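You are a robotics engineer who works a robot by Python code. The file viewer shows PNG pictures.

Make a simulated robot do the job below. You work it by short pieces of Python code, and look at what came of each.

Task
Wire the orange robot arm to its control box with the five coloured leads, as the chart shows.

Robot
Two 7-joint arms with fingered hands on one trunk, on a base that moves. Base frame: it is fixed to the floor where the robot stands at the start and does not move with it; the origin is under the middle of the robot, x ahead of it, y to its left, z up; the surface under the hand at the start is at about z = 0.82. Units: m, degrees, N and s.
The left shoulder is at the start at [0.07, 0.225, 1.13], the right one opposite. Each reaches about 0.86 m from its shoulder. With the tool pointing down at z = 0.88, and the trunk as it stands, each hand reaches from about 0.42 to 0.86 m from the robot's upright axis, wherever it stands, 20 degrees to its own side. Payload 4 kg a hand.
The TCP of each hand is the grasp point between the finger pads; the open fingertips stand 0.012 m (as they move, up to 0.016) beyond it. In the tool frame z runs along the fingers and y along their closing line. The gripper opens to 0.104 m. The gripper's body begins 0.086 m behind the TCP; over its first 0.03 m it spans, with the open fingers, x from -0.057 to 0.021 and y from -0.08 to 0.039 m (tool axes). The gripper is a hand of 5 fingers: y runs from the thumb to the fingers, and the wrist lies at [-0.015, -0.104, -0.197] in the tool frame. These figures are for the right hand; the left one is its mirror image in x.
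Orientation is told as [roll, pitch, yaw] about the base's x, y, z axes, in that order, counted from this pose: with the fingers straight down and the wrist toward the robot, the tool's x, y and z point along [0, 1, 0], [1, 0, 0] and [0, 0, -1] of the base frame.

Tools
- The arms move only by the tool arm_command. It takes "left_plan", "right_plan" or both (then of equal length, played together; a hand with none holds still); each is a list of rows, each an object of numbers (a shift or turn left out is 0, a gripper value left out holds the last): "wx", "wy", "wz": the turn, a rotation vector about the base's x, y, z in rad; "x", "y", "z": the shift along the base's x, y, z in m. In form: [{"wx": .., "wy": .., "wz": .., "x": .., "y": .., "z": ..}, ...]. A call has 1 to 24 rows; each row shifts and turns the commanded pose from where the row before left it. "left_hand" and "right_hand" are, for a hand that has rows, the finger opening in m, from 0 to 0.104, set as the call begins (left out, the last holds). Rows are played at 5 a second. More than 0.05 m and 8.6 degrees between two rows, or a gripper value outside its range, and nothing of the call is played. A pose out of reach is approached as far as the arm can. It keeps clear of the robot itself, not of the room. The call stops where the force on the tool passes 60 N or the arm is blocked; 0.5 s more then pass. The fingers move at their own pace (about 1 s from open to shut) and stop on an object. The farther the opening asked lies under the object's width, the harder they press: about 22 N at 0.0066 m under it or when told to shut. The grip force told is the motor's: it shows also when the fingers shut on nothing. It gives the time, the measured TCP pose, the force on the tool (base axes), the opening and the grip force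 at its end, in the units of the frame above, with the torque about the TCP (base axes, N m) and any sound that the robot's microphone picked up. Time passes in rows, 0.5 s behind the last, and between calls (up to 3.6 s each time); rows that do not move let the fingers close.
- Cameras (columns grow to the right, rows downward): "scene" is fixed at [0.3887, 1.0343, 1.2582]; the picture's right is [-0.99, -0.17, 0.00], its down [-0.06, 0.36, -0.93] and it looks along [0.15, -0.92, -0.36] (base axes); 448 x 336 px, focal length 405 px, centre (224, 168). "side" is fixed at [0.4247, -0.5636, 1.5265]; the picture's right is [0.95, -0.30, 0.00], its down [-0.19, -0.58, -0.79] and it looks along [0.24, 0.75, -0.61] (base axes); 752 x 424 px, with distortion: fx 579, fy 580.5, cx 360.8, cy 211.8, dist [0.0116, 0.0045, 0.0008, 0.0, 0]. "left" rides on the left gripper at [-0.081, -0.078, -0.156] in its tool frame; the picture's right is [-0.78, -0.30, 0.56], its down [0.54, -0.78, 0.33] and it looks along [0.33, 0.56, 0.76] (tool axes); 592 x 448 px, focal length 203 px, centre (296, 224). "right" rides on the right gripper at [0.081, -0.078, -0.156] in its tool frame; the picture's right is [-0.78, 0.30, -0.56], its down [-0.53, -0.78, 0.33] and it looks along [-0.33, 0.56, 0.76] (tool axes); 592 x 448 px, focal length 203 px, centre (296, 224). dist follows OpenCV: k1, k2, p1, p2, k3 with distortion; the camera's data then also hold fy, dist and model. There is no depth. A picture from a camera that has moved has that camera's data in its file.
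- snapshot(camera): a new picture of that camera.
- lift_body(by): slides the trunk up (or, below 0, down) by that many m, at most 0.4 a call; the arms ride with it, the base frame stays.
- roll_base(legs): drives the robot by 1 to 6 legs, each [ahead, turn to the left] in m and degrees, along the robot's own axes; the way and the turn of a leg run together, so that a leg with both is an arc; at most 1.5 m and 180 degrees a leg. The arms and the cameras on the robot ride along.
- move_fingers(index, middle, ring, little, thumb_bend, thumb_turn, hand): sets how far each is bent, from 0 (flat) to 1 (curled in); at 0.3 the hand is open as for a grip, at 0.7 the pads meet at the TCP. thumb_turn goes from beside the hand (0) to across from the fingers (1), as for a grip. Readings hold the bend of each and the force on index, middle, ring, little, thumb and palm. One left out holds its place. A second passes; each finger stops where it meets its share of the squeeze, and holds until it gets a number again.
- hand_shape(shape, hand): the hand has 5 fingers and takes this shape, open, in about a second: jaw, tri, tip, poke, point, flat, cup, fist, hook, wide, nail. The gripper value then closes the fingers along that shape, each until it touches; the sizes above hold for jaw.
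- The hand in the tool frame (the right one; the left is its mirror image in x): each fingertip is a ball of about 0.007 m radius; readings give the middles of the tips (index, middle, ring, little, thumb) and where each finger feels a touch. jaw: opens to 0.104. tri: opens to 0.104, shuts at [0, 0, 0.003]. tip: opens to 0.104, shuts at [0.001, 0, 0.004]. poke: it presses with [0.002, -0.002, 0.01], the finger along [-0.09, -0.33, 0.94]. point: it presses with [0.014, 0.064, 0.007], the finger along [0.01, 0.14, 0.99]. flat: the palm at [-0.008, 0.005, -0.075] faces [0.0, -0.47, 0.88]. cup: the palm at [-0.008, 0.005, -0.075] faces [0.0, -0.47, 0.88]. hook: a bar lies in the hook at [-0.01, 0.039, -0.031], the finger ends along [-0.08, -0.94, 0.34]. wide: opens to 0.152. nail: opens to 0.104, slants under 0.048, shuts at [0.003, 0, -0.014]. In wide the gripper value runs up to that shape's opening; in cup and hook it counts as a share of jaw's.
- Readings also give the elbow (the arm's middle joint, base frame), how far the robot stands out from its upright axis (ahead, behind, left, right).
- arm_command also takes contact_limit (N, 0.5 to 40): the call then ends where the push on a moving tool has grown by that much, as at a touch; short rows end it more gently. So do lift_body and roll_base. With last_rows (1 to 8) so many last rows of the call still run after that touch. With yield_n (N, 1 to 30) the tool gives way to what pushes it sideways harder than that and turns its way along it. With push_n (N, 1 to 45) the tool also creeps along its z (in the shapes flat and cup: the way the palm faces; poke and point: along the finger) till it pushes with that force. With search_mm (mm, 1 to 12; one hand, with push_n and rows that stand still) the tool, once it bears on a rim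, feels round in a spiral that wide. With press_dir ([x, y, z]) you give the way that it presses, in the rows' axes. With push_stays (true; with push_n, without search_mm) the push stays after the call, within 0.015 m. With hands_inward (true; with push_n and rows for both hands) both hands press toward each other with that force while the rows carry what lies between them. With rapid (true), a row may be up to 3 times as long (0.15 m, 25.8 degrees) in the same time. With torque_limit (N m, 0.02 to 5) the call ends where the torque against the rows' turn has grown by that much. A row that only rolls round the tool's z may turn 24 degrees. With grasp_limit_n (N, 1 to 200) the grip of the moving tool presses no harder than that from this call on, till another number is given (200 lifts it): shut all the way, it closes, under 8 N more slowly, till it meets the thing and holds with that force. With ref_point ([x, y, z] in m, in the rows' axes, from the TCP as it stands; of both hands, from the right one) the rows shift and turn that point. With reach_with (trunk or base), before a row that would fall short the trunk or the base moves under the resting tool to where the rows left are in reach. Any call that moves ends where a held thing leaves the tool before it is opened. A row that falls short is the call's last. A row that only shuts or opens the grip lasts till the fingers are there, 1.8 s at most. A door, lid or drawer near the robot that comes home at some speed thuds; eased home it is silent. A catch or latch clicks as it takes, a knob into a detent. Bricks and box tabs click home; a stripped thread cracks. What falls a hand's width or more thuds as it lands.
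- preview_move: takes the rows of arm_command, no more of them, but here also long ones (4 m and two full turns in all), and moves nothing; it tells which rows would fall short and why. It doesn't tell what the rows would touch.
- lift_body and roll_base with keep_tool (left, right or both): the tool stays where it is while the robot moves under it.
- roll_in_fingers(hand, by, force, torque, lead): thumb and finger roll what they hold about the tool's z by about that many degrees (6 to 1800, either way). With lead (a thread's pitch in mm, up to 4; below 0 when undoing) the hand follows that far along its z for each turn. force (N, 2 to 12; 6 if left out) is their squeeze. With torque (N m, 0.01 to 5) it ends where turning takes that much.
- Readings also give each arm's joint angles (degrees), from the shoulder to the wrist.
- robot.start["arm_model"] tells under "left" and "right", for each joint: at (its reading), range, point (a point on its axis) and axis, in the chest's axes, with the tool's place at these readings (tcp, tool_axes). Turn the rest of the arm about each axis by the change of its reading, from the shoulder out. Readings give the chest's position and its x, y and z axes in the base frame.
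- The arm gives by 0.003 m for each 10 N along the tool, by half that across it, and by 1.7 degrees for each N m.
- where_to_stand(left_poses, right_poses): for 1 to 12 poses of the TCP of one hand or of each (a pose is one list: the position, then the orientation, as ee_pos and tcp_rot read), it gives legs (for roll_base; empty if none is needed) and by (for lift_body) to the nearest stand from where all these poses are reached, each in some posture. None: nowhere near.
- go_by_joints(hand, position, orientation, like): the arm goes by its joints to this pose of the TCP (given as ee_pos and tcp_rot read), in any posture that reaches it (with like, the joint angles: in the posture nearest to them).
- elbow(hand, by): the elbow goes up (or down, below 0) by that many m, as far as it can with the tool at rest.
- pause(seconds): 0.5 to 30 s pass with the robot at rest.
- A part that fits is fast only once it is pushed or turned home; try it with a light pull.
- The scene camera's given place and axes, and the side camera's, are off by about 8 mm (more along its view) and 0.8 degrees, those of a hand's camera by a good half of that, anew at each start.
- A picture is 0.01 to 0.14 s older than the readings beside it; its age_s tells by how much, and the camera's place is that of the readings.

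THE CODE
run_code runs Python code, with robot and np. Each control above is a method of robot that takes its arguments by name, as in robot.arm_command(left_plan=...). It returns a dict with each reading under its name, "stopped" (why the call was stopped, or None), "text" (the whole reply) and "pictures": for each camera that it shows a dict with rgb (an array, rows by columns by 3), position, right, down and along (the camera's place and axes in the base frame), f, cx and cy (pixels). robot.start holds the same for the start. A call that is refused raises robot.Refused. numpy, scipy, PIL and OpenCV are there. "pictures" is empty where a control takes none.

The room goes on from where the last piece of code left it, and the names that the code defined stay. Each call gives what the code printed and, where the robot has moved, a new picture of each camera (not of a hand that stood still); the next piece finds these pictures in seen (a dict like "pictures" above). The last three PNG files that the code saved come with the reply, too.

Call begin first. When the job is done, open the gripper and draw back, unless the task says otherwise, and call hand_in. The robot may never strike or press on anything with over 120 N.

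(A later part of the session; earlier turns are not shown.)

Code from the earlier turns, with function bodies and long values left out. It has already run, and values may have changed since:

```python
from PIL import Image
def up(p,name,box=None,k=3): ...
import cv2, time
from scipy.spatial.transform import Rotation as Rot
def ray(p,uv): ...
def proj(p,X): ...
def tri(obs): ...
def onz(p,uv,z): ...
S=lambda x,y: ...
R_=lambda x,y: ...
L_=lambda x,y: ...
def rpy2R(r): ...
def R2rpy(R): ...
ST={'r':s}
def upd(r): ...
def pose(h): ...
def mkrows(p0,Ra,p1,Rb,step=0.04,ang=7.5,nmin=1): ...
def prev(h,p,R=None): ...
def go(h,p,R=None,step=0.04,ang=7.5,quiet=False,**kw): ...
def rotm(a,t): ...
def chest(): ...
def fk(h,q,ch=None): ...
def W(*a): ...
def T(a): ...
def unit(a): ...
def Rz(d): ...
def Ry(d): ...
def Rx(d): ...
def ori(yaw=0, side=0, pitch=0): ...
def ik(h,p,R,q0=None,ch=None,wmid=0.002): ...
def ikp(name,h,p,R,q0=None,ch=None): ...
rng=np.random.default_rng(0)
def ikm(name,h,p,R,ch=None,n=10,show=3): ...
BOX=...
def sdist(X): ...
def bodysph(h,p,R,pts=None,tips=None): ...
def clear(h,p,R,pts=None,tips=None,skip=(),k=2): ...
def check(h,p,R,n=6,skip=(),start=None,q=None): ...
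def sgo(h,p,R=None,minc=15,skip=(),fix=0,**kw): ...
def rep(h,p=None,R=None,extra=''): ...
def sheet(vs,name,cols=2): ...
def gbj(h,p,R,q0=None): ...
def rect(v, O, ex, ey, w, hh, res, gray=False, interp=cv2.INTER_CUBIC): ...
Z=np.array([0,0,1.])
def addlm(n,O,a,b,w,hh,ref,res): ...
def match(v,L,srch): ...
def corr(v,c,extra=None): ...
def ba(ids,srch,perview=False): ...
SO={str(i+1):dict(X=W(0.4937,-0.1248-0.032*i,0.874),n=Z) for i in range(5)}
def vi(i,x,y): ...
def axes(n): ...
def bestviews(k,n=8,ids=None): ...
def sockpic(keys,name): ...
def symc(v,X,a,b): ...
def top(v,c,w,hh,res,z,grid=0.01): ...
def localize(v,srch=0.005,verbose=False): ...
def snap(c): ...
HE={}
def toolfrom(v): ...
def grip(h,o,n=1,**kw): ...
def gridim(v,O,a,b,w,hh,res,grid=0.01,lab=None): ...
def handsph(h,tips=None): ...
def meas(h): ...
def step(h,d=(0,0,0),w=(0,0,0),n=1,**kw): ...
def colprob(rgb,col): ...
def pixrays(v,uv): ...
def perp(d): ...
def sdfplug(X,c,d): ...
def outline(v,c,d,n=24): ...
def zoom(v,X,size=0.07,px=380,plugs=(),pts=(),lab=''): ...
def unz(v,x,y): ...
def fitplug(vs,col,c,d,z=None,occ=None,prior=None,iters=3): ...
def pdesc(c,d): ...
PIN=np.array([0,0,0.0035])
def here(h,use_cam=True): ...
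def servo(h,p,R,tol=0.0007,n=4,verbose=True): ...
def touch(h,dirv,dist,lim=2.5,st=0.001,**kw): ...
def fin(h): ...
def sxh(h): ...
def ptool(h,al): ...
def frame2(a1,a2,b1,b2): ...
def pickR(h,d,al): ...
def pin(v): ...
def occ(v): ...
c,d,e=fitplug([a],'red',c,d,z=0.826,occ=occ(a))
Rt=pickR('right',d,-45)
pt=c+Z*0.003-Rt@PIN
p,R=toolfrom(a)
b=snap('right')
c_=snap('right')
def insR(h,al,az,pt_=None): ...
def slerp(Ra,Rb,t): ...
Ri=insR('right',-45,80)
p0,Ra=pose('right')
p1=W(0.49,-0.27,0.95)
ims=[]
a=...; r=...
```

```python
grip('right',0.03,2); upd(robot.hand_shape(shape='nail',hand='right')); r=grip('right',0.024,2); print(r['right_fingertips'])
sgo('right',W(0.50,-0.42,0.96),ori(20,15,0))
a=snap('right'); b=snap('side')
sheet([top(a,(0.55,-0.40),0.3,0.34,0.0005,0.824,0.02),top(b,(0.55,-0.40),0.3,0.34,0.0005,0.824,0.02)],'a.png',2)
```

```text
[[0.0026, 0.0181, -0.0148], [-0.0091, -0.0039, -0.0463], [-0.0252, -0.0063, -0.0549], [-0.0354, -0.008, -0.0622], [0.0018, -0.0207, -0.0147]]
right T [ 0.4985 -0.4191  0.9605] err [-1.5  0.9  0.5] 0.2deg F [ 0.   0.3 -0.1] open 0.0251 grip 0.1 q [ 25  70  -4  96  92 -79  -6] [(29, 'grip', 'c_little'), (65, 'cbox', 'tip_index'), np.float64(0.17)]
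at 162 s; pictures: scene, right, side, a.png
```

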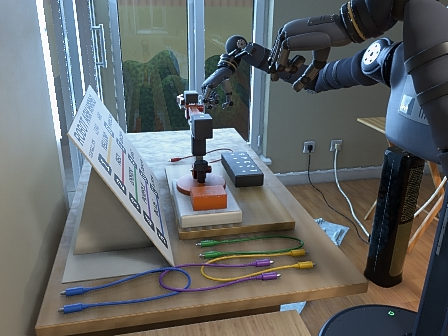

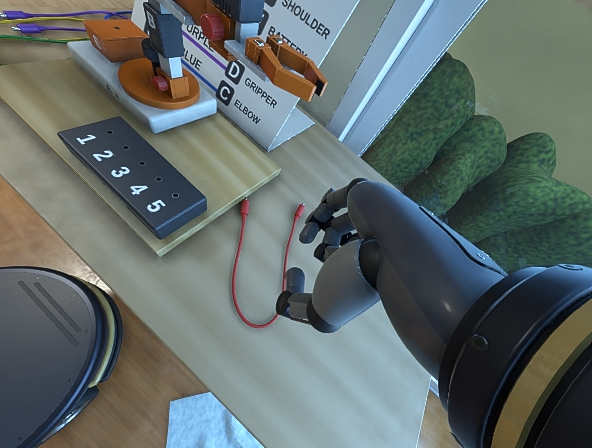

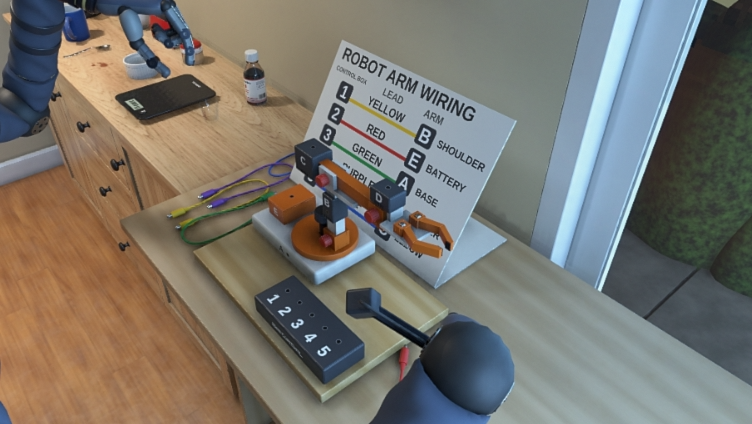

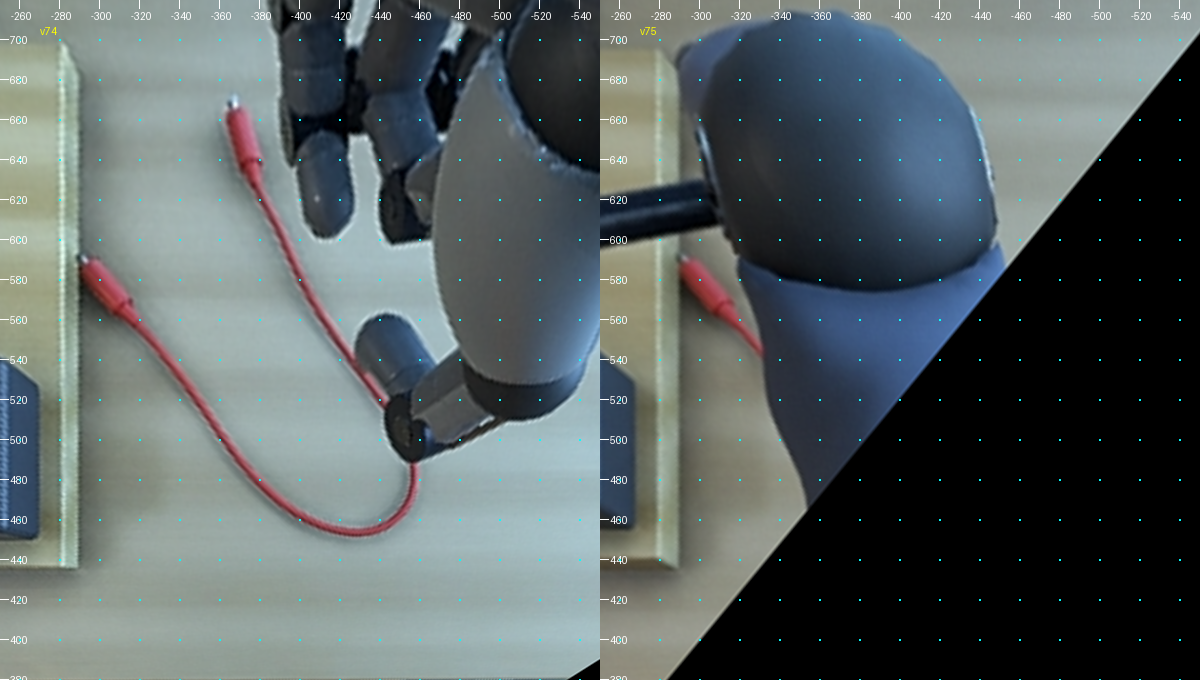

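```python
BOX.update(board=[0.437,0.692,-0.289,0.092,0.8,0.839],grip=[0.585,0.645,-0.33,-0.23,1.005,1.04])
_hs=handsph
def handsph(h,tips=None):
    c,r,n=_hs(h,tips)
    if ST['r'][h+'_shape']!='nail': return c,r,n
    sx=sxh(h); op=ST['r'][h+'_opening'] if tips is None else tips; d=(min(op,0.046)-0.012)/2
    Sx=[(c[i]*[sx,1,1],r[i],n[i]) for i in range(len(n)) if 'index' not in n[i] and 'thumb' not in n[i]]
    def chain(name,pts,r):
        for i in range(len(pts)-1):
            for t in(0,0.5): Sx.append((np.array(pts[i])*(1-t)+np.array(pts[i+1])*t,r[i]*(1-t)+r[i+1]*t,name if i<len(pts)-2 or t==0 else 'tip_'+name))
        Sx.append((np.array(pts[-1]),r[-1],'tip_'+name))
    chain('index',[(0.012,0.028,-0.085),(0.007,0.044+0.6*d,-0.039),(0.004,0.029+0.95*d,-0.018),(0.003,0.013+d,-0.014)],[0.01,0.008,0.0075,0.007])
    chain('thumb',[(0.006,-0.03,-0.10),(0.003,-0.046-0.55*d,-0.053),(0.002,-0.039-0.95*d,-0.022),(0.002,-0.0145-d,-0.0153)],[0.016,0.012,0.008,0.007])
    return np.array([x[0] for x in Sx],float)*[sx,1,1],np.array([x[1] for x in Sx]),[x[2] for x in Sx]
def pinch(h):
    if ST['r'][h+'_shape']=='nail': return np.array([0.0025*sxh(h),-0.0007,-0.0147])
    return PIN
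def pin(v): p,R=toolfrom(v); return p+R@pinch(v['cam'])
c,d,e=fitplug([a],'red',W(0.653,-0.371,0.826),W(0.95,0.3,0),z=0.826); print(pdesc(c,d),e)
h='right'; Rt=pickR(h,d,-50); pt=c+Z*0.002-d*0.002-Rt@pinch(h)
print(clear(h,pt,Rt,skip=('tip',),k=4))
sgo(h,W(0.56,-0.42,0.92),Rt)
sgo(h,pt+Z*0.02,Rt,skip=('tip',)); a=snap(h)
c,d,e=fitplug([a],'red',c,d,z=0.826,occ=occ(a)); print(pdesc(c,d),e)
Rt=pickR(h,d,-50); pt=c+Z*0.002-d*0.002-Rt@pinch(h)
servo(h,pt+Z*0.007,Rt)
r=touch(h,-Z,0.014,lim=3); fin(h); print(r.get('right_touch'))
b=snap(h); print(T(pin(b)))
sheet([zoom(x,pin(x),0.08,400,[(c,d)]) for x in(a,b)],'a.png',2)
```

```text
c [ 0.6459 -0.372   0.826 ] d [ 0.955  0.295 -0.001] az 17.2 el -0.0 0.14831632654876445
[(2, 'table', 'index'), (35, 'board', 'index'), (80, 'grip', 'palm'), (95, 'cbox', 'index')]
right T [ 0.5615 -0.4207  0.9188] err [ 1.5 -0.7 -1.2] 0.5deg F [ 0.2 -0.3  0.8] open 0.0251 grip 0.1 q [  35   54   -6   76  101  -93 -120] [(63, 'grip', 'index'), (131, 'table', 'tip_thumb'), np.float64(0.33)]
right T [ 0.6526 -0.3681  0.8378] err [-2.1  0.5 -0.5] 0.1deg F [ 0.  -0.2  0.2] open 0.0251 grip 0.0 q [  47   39  -17   53   90  -86 -130] [(22, 'table', 'index'), (41, 'board', 'index'), np.float64(1.0)]
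c [ 0.6464 -0.3736  0.826 ] d [0.948 0.319 0.002] az 18.6 el 0.1 0.0712817373256101
servo right left over mm [ 2. -1. -1.] deg 0.4 lm 2
STOPPED: stopped in row 11 (right hand): the force on the tool changed by as much as was asked; the commanded pose now lies on the row's line, as far along as the tool got
right open 0.0238 grip 0.0 ff [1.2, 0.1, 0.0, 0.0, 0.0, 0.1] tips [[1.9, 18.8, -13.8], [1.8, -20.7, -14.7]] F [-1.3 -0.5  2.1]
[[0.006, 0.0156, -0.0066], None, None, None, None]
[ 0.6432 -0.3738  0.8288]
at 171 s; pictures: scene, right, side, a.png
```

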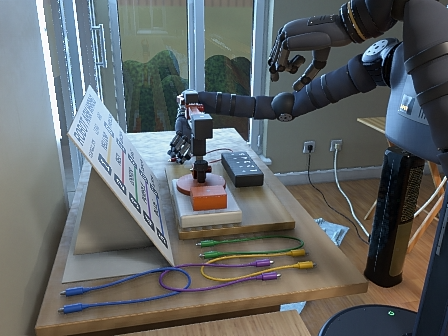

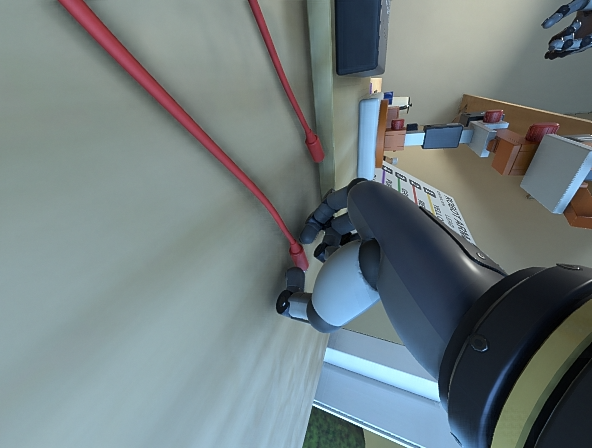

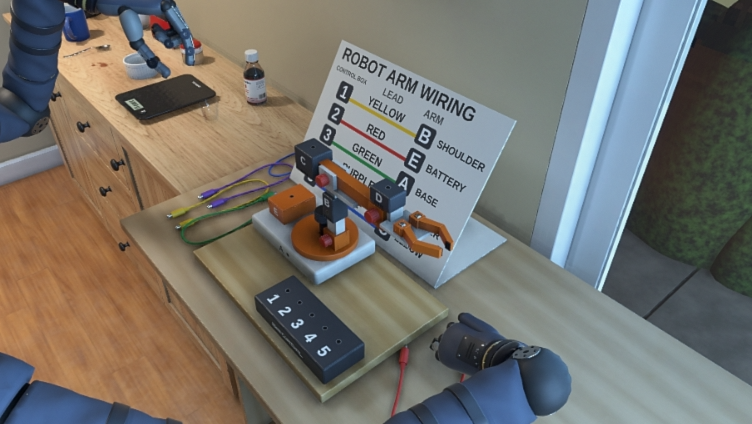

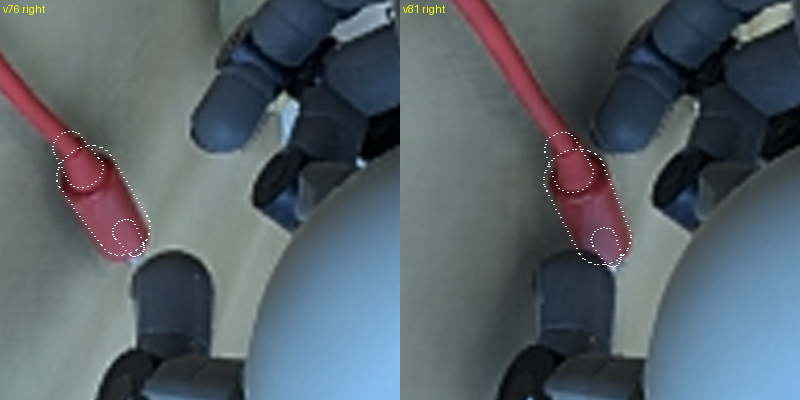

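```python
def tch(h):
    t=ST['r'].get(h+'_touch'); return None if t is None else [None if x is None else (np.array(x)*1000).round(1).tolist() for x in t]
def upd(r):
    if 'left_ee_pos' in r or 'right_ee_pos' in r:
        d=dict(ST['r']); d.pop('left_touch',None); d.pop('right_touch',None); d.update(r); ST['r']=d
    if r.get('stopped'): print('STOPPED:',r['stopped'][:150])
    return r
def fin(h):
    r=ST['r']; print('t',r['time'],h,'open',r[h+'_opening'],'grip',r[h+'_grip_force'],'ff',r[h+'_finger forces'],'tips',(np.array(r[h+'_fingertips'])[[0,4]]*1000).round(1).tolist(),'F',T(r[h+'_wrist_force']).round(1),'touch',tch(h))
r=upd(robot.arm_command(right_plan=[{'x':0}]*3,push_n=3,press_dir=[0,0,-1])); fin(h)
r=grip(h,0.0,3,grasp_limit_n=6,push_n=3,press_dir=[0,0,-1]); fin(h)
ims=[]; a=snap(h); ims.append(zoom(a,pin(a),0.06,320)); print(T(pin(a)))
r=step(h,Z*0.012,n=3); fin(h); a=snap(h); ims.append(zoom(a,pin(a),0.06,320))
for i in range(2):
    r=upd(robot.pause(seconds=12)); fin(h); a=snap(h); ims.append(zoom(a,pin(a),0.06,320))
sheet(ims,'a.png',4)
```

```text
t 172.0 right open 0.0237 grip 0.1 ff [4.1, 0.1, 0.0, 0.0, 0.0, 0.0] tips [[1.9, 18.8, -13.8], [1.8, -20.7, -14.7]] F [0.  0.6 4.2] touch [[6.0, 14.8, -5.4], None, None, None, None]
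t 174.1 right open 0.0068 grip 6.0 ff [7.7, 0.0, 0.1, 0.1, 5.4, 0.1] tips [[4.6, 8.8, -14.1], [2.2, -12.4, -14.8]] F [-1.   0.2  3.5] touch [[3.4, 3.3, -10.6], None, None, None, [1.8, -7.3, -13.0]]
[ 0.6435 -0.3745  0.8283]
t 175.1 right open 0.0059 grip 3.0 ff [3.2, 0.0, 0.1, 0.0, 3.0, 0.1] tips [[4.3, 8.9, -13.0], [2.2, -12.4, -14.8]] F [ 0.2 -0.1 -1.4] touch [[4.6, 4.0, -13.4], None, None, None, [3.4, -6.9, -12.5]]
t 187.1 right open 0.0059 grip 3.5 ff [3.2, 0.1, 0.1, 0.0, 3.0, 0.0] tips [[4.3, 8.9, -13.0], [2.2, -12.4, -14.8]] F [-0.3  0.7  0. ] touch [[4.1, 4.5, -13.1], None, None, None, [4.3, -7.6, -12.9]]
t 199.1 right open 0.0059 grip 3.2 ff [3.2, 0.0, 0.0, 0.0, 3.0, 0.1] tips [[4.3, 8.9, -13.0], [2.2, -12.4, -14.8]] F [ 0.3 -0.1 -0.4] touch [[4.0, 4.5, -12.7], None, None, None, [4.0, -7.0, -12.8]]
at 199 s; pictures: scene, right, side, a.png
```

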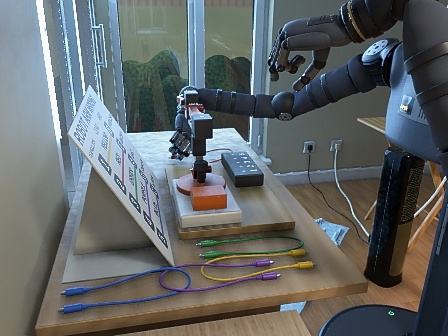

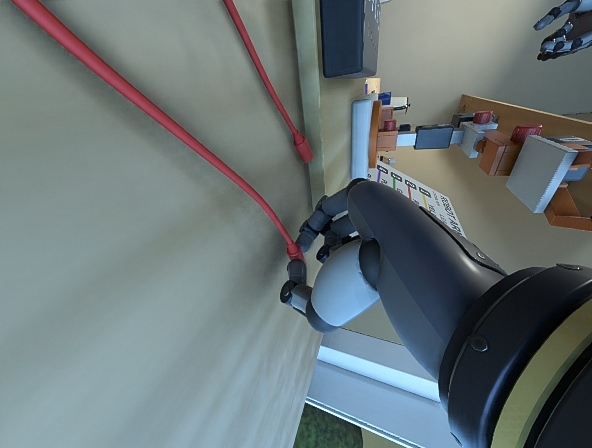

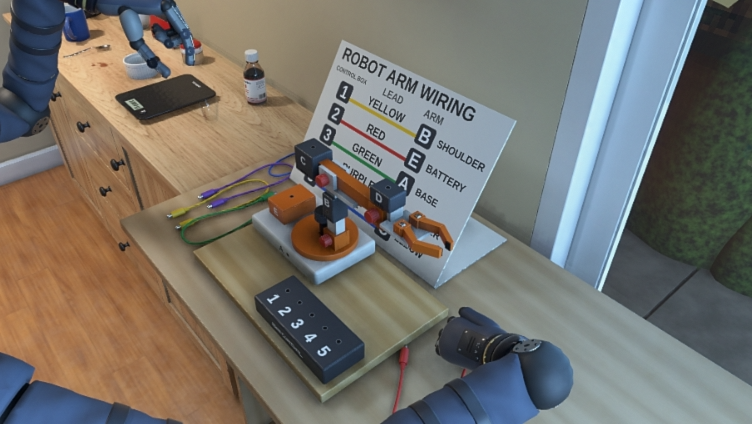

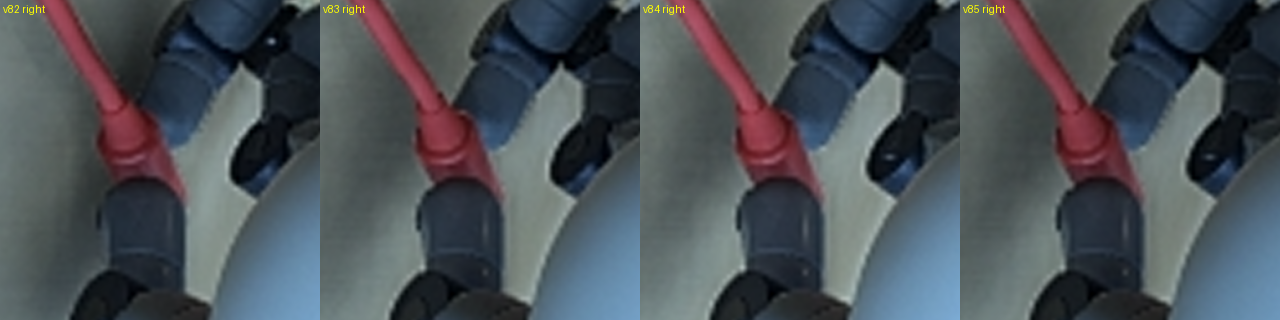

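```python
ims=[]
r=step(h,(0,0,0),n=4,grasp_limit_n=9); fin(h); a=snap(h); ims.append(zoom(a,pin(a),0.06,320))
r=grip(h,0.0,4,grasp_limit_n=9); fin(h); a=snap(h); ims.append(zoom(a,pin(a),0.06,320))
r=step(h,W(-0.004,0,0.003),n=2); fin(h); a=snap(h); ims.append(zoom(a,pin(a),0.06,320))
print(r['text'])
sheet(ims,'a.png',4)
```

```text
t 199.9 right open 0.0065 grip 4.0 ff [4.0, 0.1, 0.0, 0.1, 3.9, 0.1] tips [[3.6, 9.4, -13.8], [2.2, -12.4, -14.8]] F [-1.1  0.   0.3] touch [[2.5, 4.3, -11.8], None, None, None, [3.2, -7.4, -12.4]]
t 200.8 right open 0.0065 grip 4.0 ff [3.7, 0.1, 0.1, 0.0, 3.4, 0.0] tips [[3.6, 9.4, -13.8], [2.2, -12.4, -14.8]] F [-0.5 -0.1 -0.1] touch [[3.2, 4.1, -12.4], None, None, None, [3.9, -7.7, -13.1]]
t 201.7 right open 0.0065 grip 3.8 ff [3.8, 0.0, 0.0, 0.1, 3.6, 0.0] tips [[3.6, 9.4, -13.8], [2.2, -12.4, -14.8]] F [-0.  -0.6 -0.1] touch [[2.4, 3.7, -13.0], None, None, None, [3.8, -7.9, -12.8]]
time: 201.7
left_ee_pos: [0.4075, 0.3246, 1.1488]
left_tcp_rot: [-20.0, -20.0, -2.8]
left_wrist_force: [0.1, -0.3, 0.2]
left_torque: [0.0, 0.02, -0.03]
left_opening: 0.0245
left_grip_force: 0.0
left_shape: tip
left_bend: [0.6, 0.93, 0.95, 0.96, 0.6, 1.0]
left_finger forces: [0.1, 0.1, 0.1, 0.0, 0.0, 0.0]
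left_fingertips: [[0.0001, 0.0191, 0.0042], [0.009, -0.0041, -0.0477], [0.0244, -0.0074, -0.0557], [0.0353, -0.0075, -0.0617], [0.0004, -0.0211, 0.0036]]
left_joint angles: [60.6, 39.8, -15.0, 118.9, 74.6, -90.1, 33.6]
left_elbow: [0.1211, 0.5148, 1.0169]
right_ee_pos: [0.7419, -0.0987, 0.8329]
right_tcp_rot: [-40.1, 0.2, 130.7]
right_wrist_force: [0.2, -0.6, -0.1]
right_torque: [-0.01, -0.01, 0.04]
right_opening: 0.0065
right_grip_force: 3.8
right_shape: nail
right_bend: [0.75, 0.98, 1.0, 1.0, 0.5, 1.0]
right_finger forces: [3.8, 0.0, 0.0, 0.1, 3.6, 0.0]
right_fingertips: [[0.0036, 0.0094, -0.0138], [-0.0082, -0.003, -0.0556], [-0.025, -0.0061, -0.0623], [-0.0354, -0.007, -0.0667], [0.0022, -0.0124, -0.0148]]
right_touch: [[0.0024, 0.0037, -0.013], -, -, -, [0.0038, -0.0079, -0.0128]]
right_joint angles: [47.5, 38.5, -16.6, 52.4, 89.4, -87.3, -132.1]
right_elbow: [0.415, -0.2941, 0.9647]
right joints allow a turn about the tool's z of: [160.0, -70.0]
trunk travel left (down, up): [-0.623, 0.317]
robot x, y, heading: [0.0007, -0.001, 21.8]
stands out: [0.666, 0.27, 0.511, 0.561]
chest position: [0.0005, -0.0003, 1.1281]
chest axes: [[0.9285, 0.3714, -0.0003], [-0.3714, 0.9285, 0.0001], [0.0003, 0.0, 1.0]]
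at 202 s; pictures: scene, right, side, a.png
```

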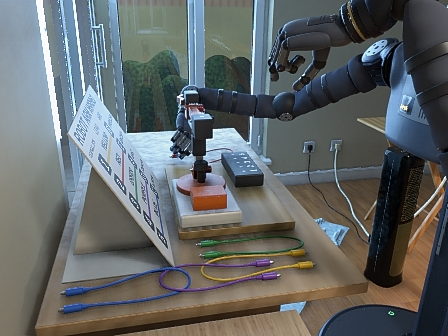

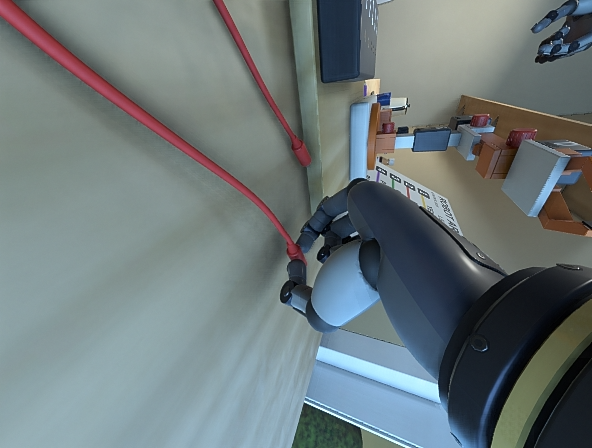

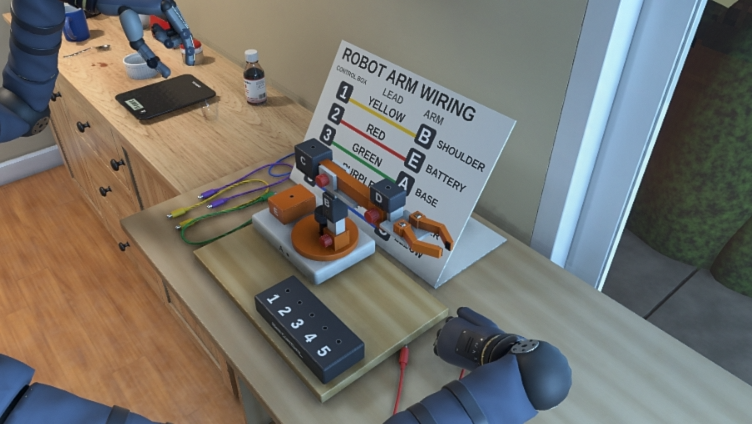

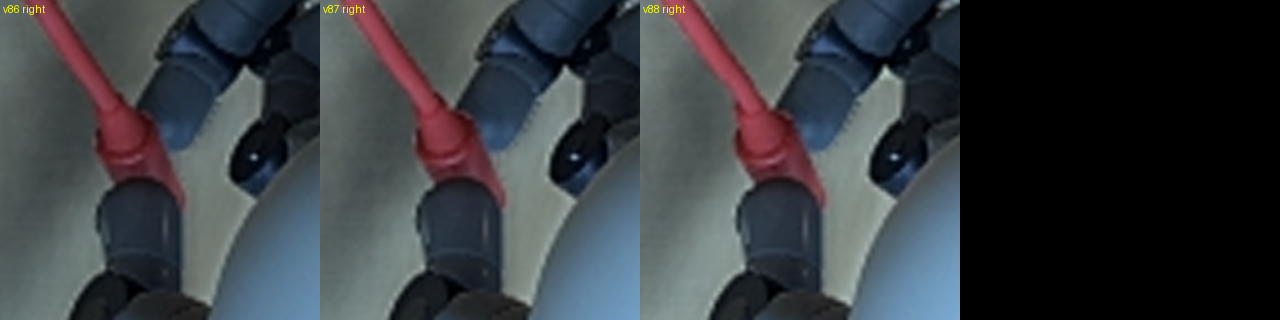

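```python
ims=[]
for g in(14,20):
    r=step(h,(0,0,0),n=5,grasp_limit_n=g); fin(h); a=snap(h); ims.append(zoom(a,pin(a),0.06,320))
    if r['stopped']: break
r=upd(robot.pause(seconds=5)); fin(h); a=snap(h); ims.append(zoom(a,pin(a),0.06,320))
sheet(ims,'a.png',4)
```

```text
t 202.7 right open 0.0058 grip 6.4 ff [5.3, 0.0, 0.0, 0.0, 5.0, 0.1] tips [[4.4, 8.2, -13.9], [2.2, -12.4, -14.8]] F [-0.6  0.3 -0.4] touch [[2.9, 4.3, -11.9], None, None, None, [2.5, -7.9, -11.8]]
t 203.8 right open 0.0055 grip 9.1 ff [8.2, 0.0, 0.0, 0.0, 7.9, 0.1] tips [[3.3, 9.2, -13.5], [2.0, -13.9, -14.7]] F [ 0.2 -0.4  1.3] touch [[1.0, 3.9, -11.1], None, None, None, [2.1, -6.9, -10.7]]
t 208.8 right open 0.0055 grip 8.9 ff [8.4, 0.0, 0.1, 0.1, 7.9, 0.0] tips [[3.3, 9.2, -13.5], [2.0, -13.9, -14.7]] F [ 0.1 -0.3 -1.1] touch [[0.4, 3.8, -11.2], None, None, None, [2.3, -7.4, -11.3]]
at 209 s; pictures: scene, side, a.png
```

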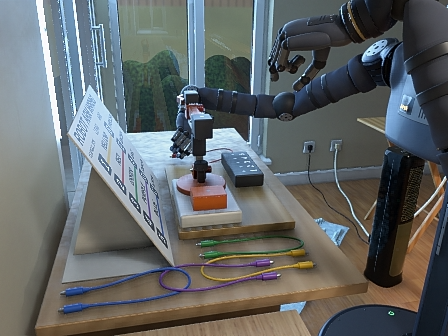

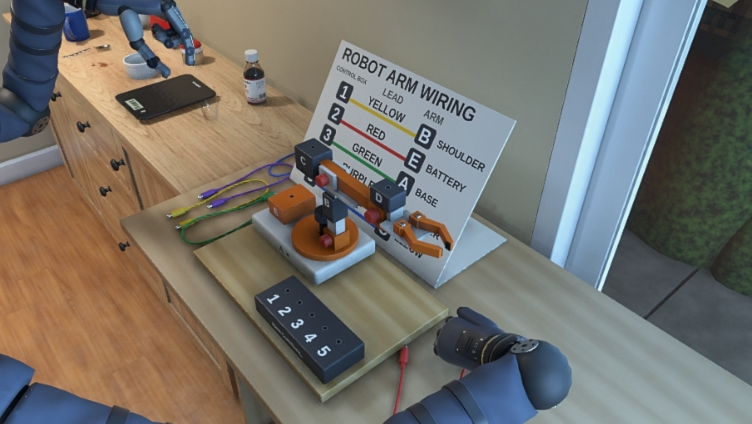

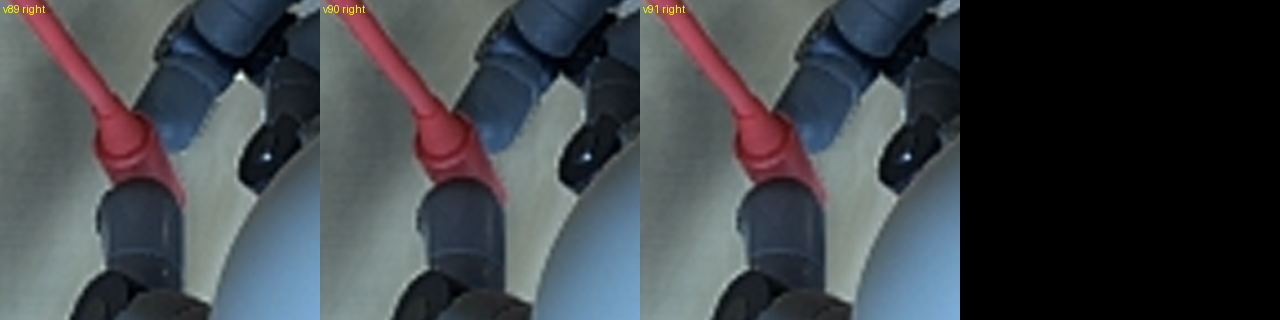

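```python
def gopin(h,X,R,**kw): return sgo(h,X-R@pinch(h),R,**kw)
Ri=insR(h,-50,85); p0,Ra=pose(h); X0=p0+Ra@pinch(h)
r=gopin(h,W(0.56,-0.385,0.865),Ra,step=0.015,skip=('tip','index','thumb')); fin(h)
X0=W(0.56,-0.385,0.865); X1=W(0.52,-0.35,0.88)
ims=[]
for t in(0.2,0.4,0.6,0.8,1):
    r=gopin(h,X0+(X1-X0)*t,slerp(Ra,Ri,t),ang=5,minc=8); fin(h); a=snap(h); ims.append(zoom(a,pin(a),0.06,260))
    if r['stopped']: break
sheet(ims,'a.png',5)
```

```text
right T [ 0.5697 -0.3811  0.8559] err [-0.8 -0.4  0.5] 0.0deg F [ 0.4 -0.5 -0.2] open 0.0048 grip 9.0 q [  29   49   -7   77   96  -87 -122] [(37, 'table', 'c_mid'), (57, 'board', 'c_mid'), np.float64(0.17)]
t 210.4 right open 0.0048 grip 9.0 ff [8.0, 0.0, 0.0, 0.0, 7.7, 0.1] tips [[4.0, 7.9, -12.4], [2.0, -13.9, -14.7]] F [ 0.4 -0.5 -0.2] touch [[1.5, 4.0, -11.0], None, None, None, [0.6, -8.2, -10.5]]
right T [ 0.5626 -0.3729  0.856 ] err [ 1.8  1.4 -0.5] 0.5deg F [1.4 0.2 0.4] open 0.0048 grip 9.4 q [ 28  48  -5  77 100 -84 -98] [(38, 'table', 'thumb'), (59, 'grip', 'c_little'), np.float64(0.83)]
t 212.0 right open 0.0048 grip 9.4 ff [7.9, 0.1, 0.0, 0.0, 7.4, 0.1] tips [[4.0, 7.9, -12.4], [2.0, -13.9, -14.7]] F [1.4 0.2 0.4] touch [[1.7, 3.5, -11.1], None, None, None, [0.7, -7.1, -10.2]]
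right T [ 0.5496 -0.3668  0.8589] err [-0.8  0.1  0.7] 0.7deg F [ 0.1  0.4 -0.2] open 0.0048 grip 9.3 q [ 22  49  -2  80 103 -76 -72] [(36, 'table', 'thumb'), (63, 'grip', 'c_little'), np.float64(0.33)]
t 213.7 right open 0.0048 grip 9.3 ff [7.8, 0.1, 0.0, 0.1, 7.5, 0.0] tips [[4.0, 7.9, -12.4], [2.0, -13.9, -14.7]] F [ 0.1  0.4 -0.2] touch [[1.5, 3.5, -11.7], None, None, None, [0.5, -6.9, -10.6]]
right T [ 0.5399 -0.3599  0.8603] err [-0.3 -1.3 -0.5] 0.3deg F [-0.3 -0.3 -0.3] open 0.0048 grip 9.1 q [ 16  50   0  85 103 -69 -45] [(36, 'table', 'thumb'), (69, 'board', 'index'), np.float64(0.17)]
t 215.3 right open 0.0048 grip 9.1 ff [7.8, 0.1, 0.0, 0.0, 7.4, 0.0] tips [[4.0, 7.9, -12.4], [2.0, -13.9, -14.7]] F [-0.3 -0.3 -0.3] touch [[1.8, 3.9, -11.6], None, None, None, [0.8, -7.8, -9.8]]
right T [ 0.5285 -0.3479  0.865 ] err [-1.9  1.6  0.7] 0.5deg F [ 0.1 -0.3 -0.5] open 0.0048 grip 9.2 q [  8  52   3  92 100 -60 -16] [(39, 'table', 'thumb'), (71, 'board', 'index'), np.float64(0.17)]
t 217.1 right open 0.0048 grip 9.2 ff [7.7, 0.0, 0.0, 0.1, 7.4, 0.0] tips [[4.0, 7.9, -12.4], [2.0, -13.9, -14.7]] F [ 0.1 -0.3 -0.5] touch [[1.6, 4.6, -11.6], None, None, None, [0.7, -8.0, -10.6]]
right T [ 0.523  -0.3414  0.8678] err [ 1.5 -0.9 -0.8] 0.4deg F [-0.6 -0.1  0. ] open 0.0048 grip 8.9 q [  3  56   2  97  96 -53  16] [(34, 'table', 'c_little'), (66, 'board', 'tip_thumb'), np.float64(1.0)]
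t 218.9 right open 0.0048 grip 8.9 ff [7.6, 0.0, 0.0, 0.0, 7.3, 0.0] tips [[4.0, 7.9, -12.4], [2.0, -13.9, -14.7]] F [-0.6 -0.1  0. ] touch [[1.9, 3.6, -9.6], None, None, None, [1.7, -8.0, -10.2]]
at 219 s; pictures: scene, right, side, a.png
```

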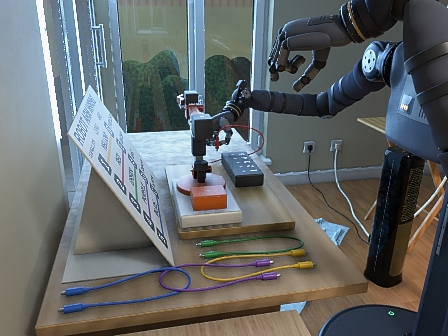

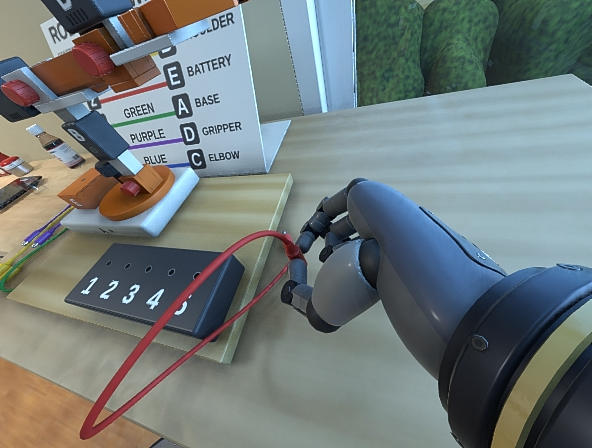

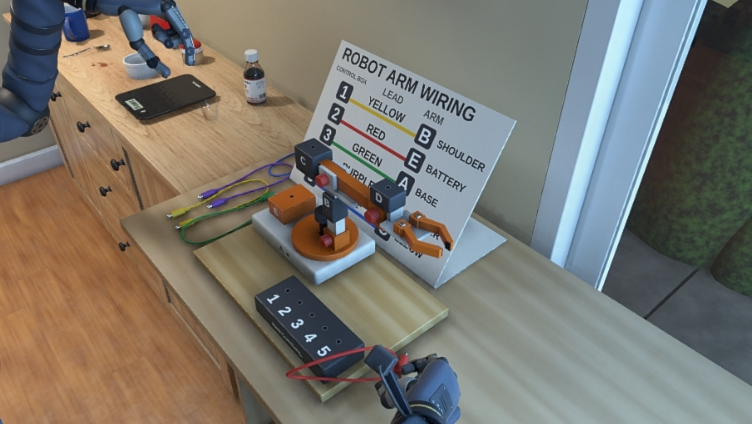

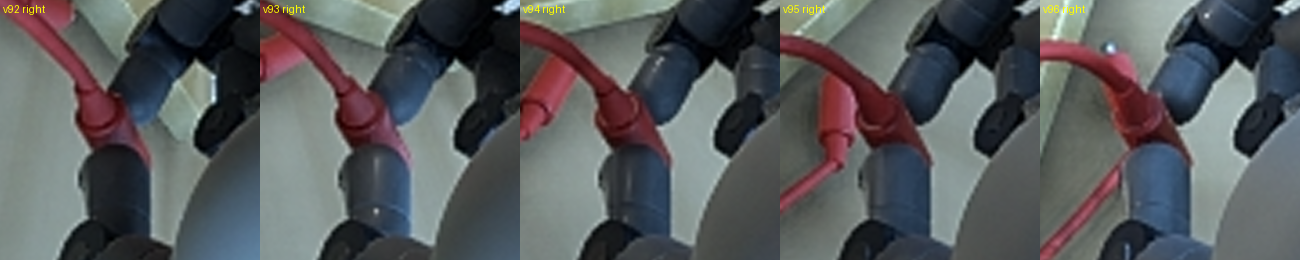

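```python
def camview(h,p,R):
    t,Rm=HE[h]; Rc=R@Rm; return dict(position=p+R@t,right=Rc[:,0],down=Rc[:,1],along=Rc[:,2],f=203.3,cx=296.,cy=224.)
def observer(h,X,Cp,n=400,minc=30,top=6,verbose=True):
    sx=sxh(h); cand=[]; Rnow=pose(h)[1]
    for i in range(n):
        o=(sx*rng.uniform(-70,100),sx*rng.uniform(-50,80),rng.uniform(-70,25)); R=ori(*o); p=Cp-R@HE[h][0]; v=camview(h,p,R)
        if (X-Cp)@v['along']<0.03: continue
        uv=proj(v,X); x=(296-uv[0])*sx
        if not(30<x<220 and 70<uv[1]<370): continue
        c=clear(h,p,R)[0][0]
        if c<minc: continue
        cand.append((np.degrees(Rot.from_matrix(R@Rnow.T).magnitude())*0.3+abs(x-130)*0.05+abs(uv[1]-230)*0.05-min(c,60)*0.3,p,R,o,uv))
    cand.sort(key=lambda c:c[0]); out=[]
    for sc,p,R,o,uv in cand[:top*2]:
        q,e,mg,pts=ik(h,p,R)
        if e>1 or mg<8: continue
        ck=check(h,p,R,n=5)
        if ck[0][0][0]<min(minc,20) or ck[2]>1 or ck[1]<4: continue
        if verbose: print('obs',np.round(o),T(p),uv.round(0),ck)
        return p,R
    print('no observer pose',len(cand)); return None
X2=SO['2']['X']
r=gopin(h,W(0.505,-0.33,0.93),Ri,step=0.015); fin(h)
r=gopin(h,X2+Z*0.05,Ri,step=0.015); fin(h)
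upd(robot.hand_shape(shape='nail',hand='left')); grip('left',0.024,1)
ob=observer('left',X2+Z*0.03,W(0.40,-0.03,0.95))
```

```text
right T [ 0.506  -0.3183  0.9194] err [-0.5  2.1  0.8] 0.2deg F [-0.1  0.9 -1.4] open 0.0048 grip 8.9 q [  0  61   7 107  95 -52  27] [(41, 'table', 'c_little'), (65, 'cbox', 'tip_thumb'), np.float64(0.17)]
t 220.0 right open 0.0048 grip 8.9 ff [7.7, 0.0, 0.1, 0.0, 7.3, 0.0] tips [[4.0, 7.9, -12.4], [2.0, -13.9, -14.7]] F [-0.1  0.9 -1.4] touch [[2.2, 3.6, -9.8], None, None, None, [1.2, -8.0, -10.0]]
right T [ 0.4975 -0.148   0.9112] err [ 1.9 -0.8 -1.4] 0.3deg F [0.1 0.5 0.2] open 0.0048 grip 9.0 q [ 14  48 -16 124  57 -54  61] [(24, 'cbox', 'c_little'), (52, 'arm', 'index'), np.float64(1.0)]
t 222.8 right open 0.0048 grip 9.0 ff [7.6, 0.1, 0.0, 0.0, 7.4, 0.0] tips [[4.0, 7.9, -12.4], [2.0, -13.9, -14.7]] F [0.1 0.5 0.2] touch [[2.6, 4.4, -9.2], None, None, None, [0.8, -8.2, -10.4]]
no observer pose 0
at 226 s; pictures: scene, right, side
```

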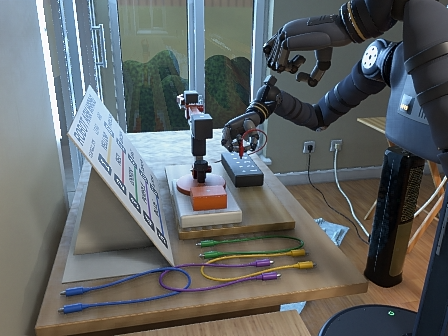

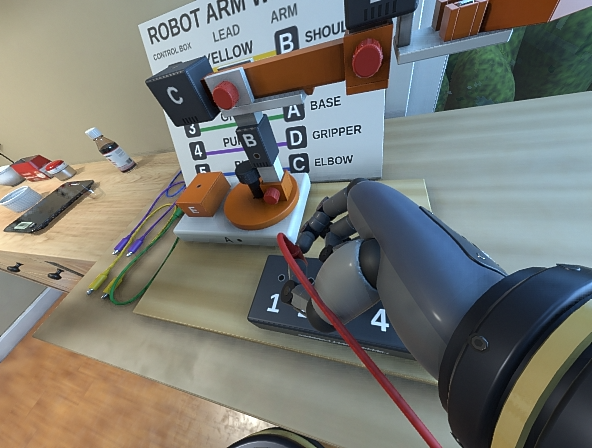

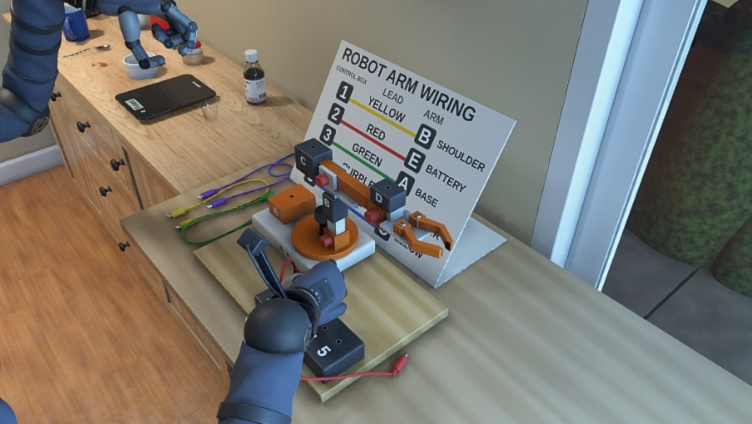

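```python
def observer(h,X,az,el,dist=0.2,n=1500,minc=25,top=10,daz=15,dele=12):
    # camera lies at azimuth az (table frame, seen from X), elevation el
    sx=sxh(h); cand=[]; Rnow=pose(h)[1]
    o_='left' if h=='right' else 'right'
    Xo,ro,no=bodysph(o_,*pose(o_),fk(o_,ST['r'][o_+'_joint angles'])[2]); hc,hr,hn=handsph(h)
    for i in range(n*4):
        a_=az+rng.uniform(-daz,daz); e_=el+rng.uniform(-dele,dele); dd=dist*rng.uniform(0.8,1.5)
        Cp=X+dd*W(np.cos(np.radians(a_))*np.cos(np.radians(e_)),np.sin(np.radians(a_))*np.cos(np.radians(e_)),np.sin(np.radians(e_)))
        o=(sx*rng.uniform(-60,100),sx*rng.uniform(-50,80),rng.uniform(-70,25)); R=ori(*o); p=Cp-R@HE[h][0]; v=camview(h,p,R)
        if (X-Cp)@v['along']<0.03: continue
        uv=proj(v,X); x=(296-uv[0])*sx
        if not(40<x<230 and 60<uv[1]<380): continue
        Xs=hc@R.T+p; wr=T(Xs[0])
        if np.hypot(wr[0],wr[1])<0.29: continue
        c=min((d-hr).min() for d in sdist(Xs).values()); c=min(c,(np.linalg.norm(Xs[:,None]-Xo[None],axis=2)-ro-hr[:,None]).min()-0.015)*1000
        if c<minc: continue
        cand.append((np.degrees(Rot.from_matrix(R@Rnow.T).magnitude())*0.15+dd*200+abs(a_-az)*0.3+abs(e_-el)*0.3-min(c,50)*0.2,p,R,o,uv,a_,e_,dd))
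    cand.sort(key=lambda c:c[0])
    for sc,p,R,o,uv,a_,e_,dd in cand[:top*3]:
        q,e,mg,pts=ik(h,p,R)
        if e>1 or mg<8: continue
        ck=check(h,p,R,n=6)
        if ck[0][0][0]<min(minc,18) or ck[2]>1 or ck[1]<4: continue
        print('obs',np.round(o),T(p),uv.round(0),'az el d',round(a_),round(e_),round(dd,3),ck); return p,R
    print('no observer pose',len(cand)); return None
t0=time.time()
ob=observer('left',X2+Z*0.03,130,15); print(time.time()-t0)
sgo('left',*ob); a=snap('left'); b=snap('right'); print(a['nlm'],b['nlm'])
sheet([zoom(x,X2+Z*0.035,0.1,500) for x in(a,b)],'a.png',2)
```

```text
obs [-75.  44. -69.] [ 0.5485 -0.0895  0.991 ] [468. 277.] az el d 142 12 0.168 ([(36, 'arm', 'tip_index'), (40, 'col', 'tip_index'), np.float64(1.0)], 11, np.float64(0.0), array([ 31.,  19., -58., 110., -63., -26.,  77.]))
7.770995855331421
left T [ 0.5474 -0.0904  0.9935] err [-1.1 -0.9  2.5] 0.1deg F [-0.1  0.4  0.3] open 0.0235 grip 0.1 q [ 15   5 -38 110 -19  -9  16] [(36, 'arm', 'tip_index'), (40, 'col', 'tip_index'), np.float64(1.0)]
6 8
at 228 s; pictures: scene, left, side, a.png
```

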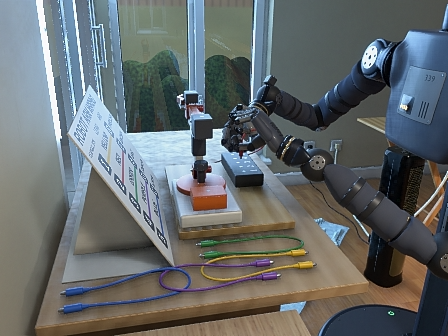

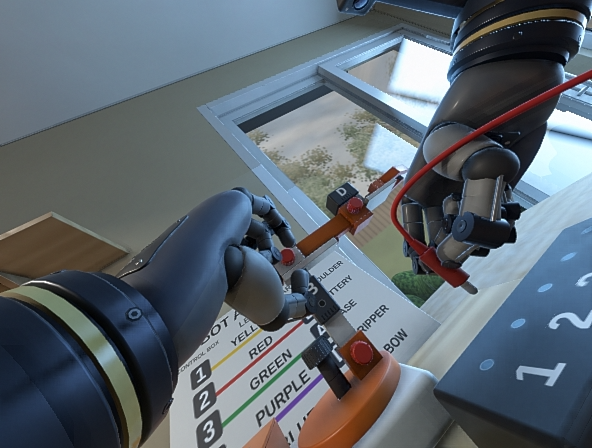

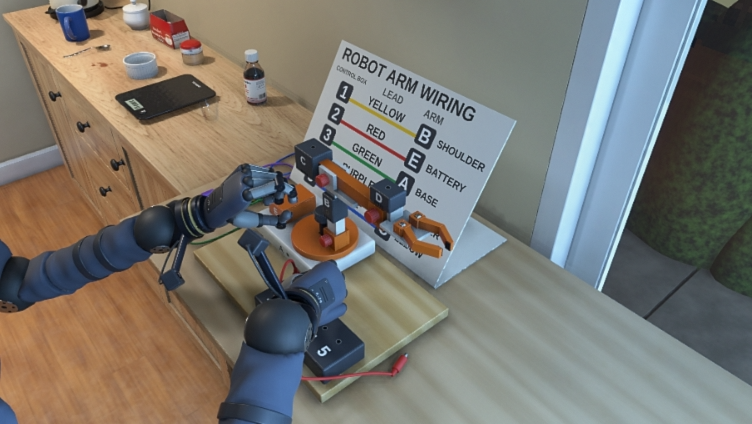

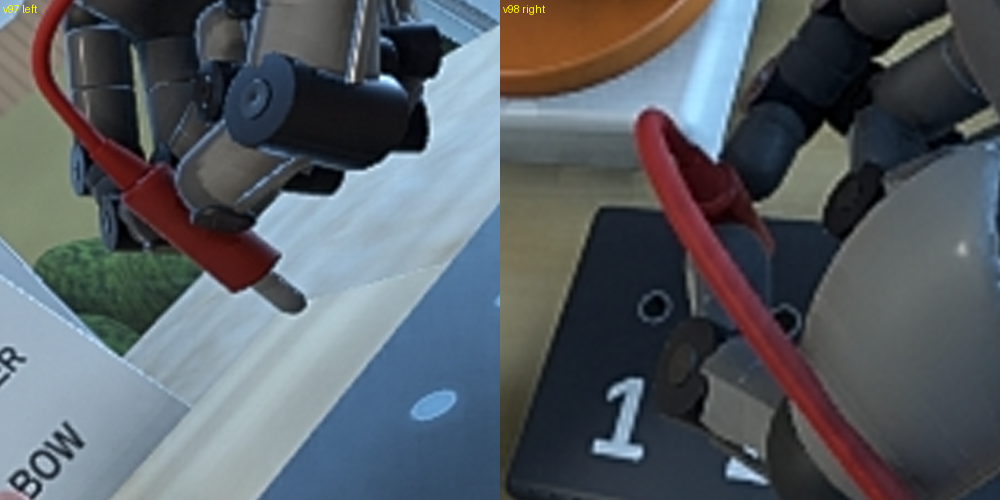

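```python
def fingocc(h,p,R):
    X,r,n=bodysph(h,p,R); idx=[i for i,x in enumerate(n) if 'thumb' in x or 'index' in x]
    Xs=[];rs=[]
    for i,j in zip(idx[:-1],idx[1:]):
        if n[i][-5:]!=n[j][-5:]: continue
        for t in np.linspace(0,1,4): Xs.append(X[i]*(1-t)+X[j]*t); rs.append(r[i]*(1-t)+r[j]*t)
    return np.array(Xs),np.array(rs)+0.0008
p,R=toolfrom(b); c0=p+R@pinch(h)-Z*0.002
t0=time.time()
c,d,e=fitplug([a,b],'red',c0,-Z,occ=fingocc(h,p,R)); print(pdesc(c,d),e,time.time()-t0)
print('in tool',(R.T@(c-p)*1000).round(1),(R.T@d).round(3))
sheet([zoom(x,c,0.06,500,[(c,d)]) for x in(a,b)]+[Image.fromarray((colprob(np.array(zoom(x,c,0.06,500)),'red')*255).astype(np.uint8)).convert('RGB') for x in(a,b)],'a.png',2)
```

```text
c [ 0.4924 -0.1517  0.9194] d [-0.042 -0.016 -0.999] az -159.4 el -87.4 0.27346139086332705 14.004997730255127
in tool [ 4.3 -4.9 -7.8] [-0.778 -0.044  0.627]
at 228 s; pictures: a.png
```

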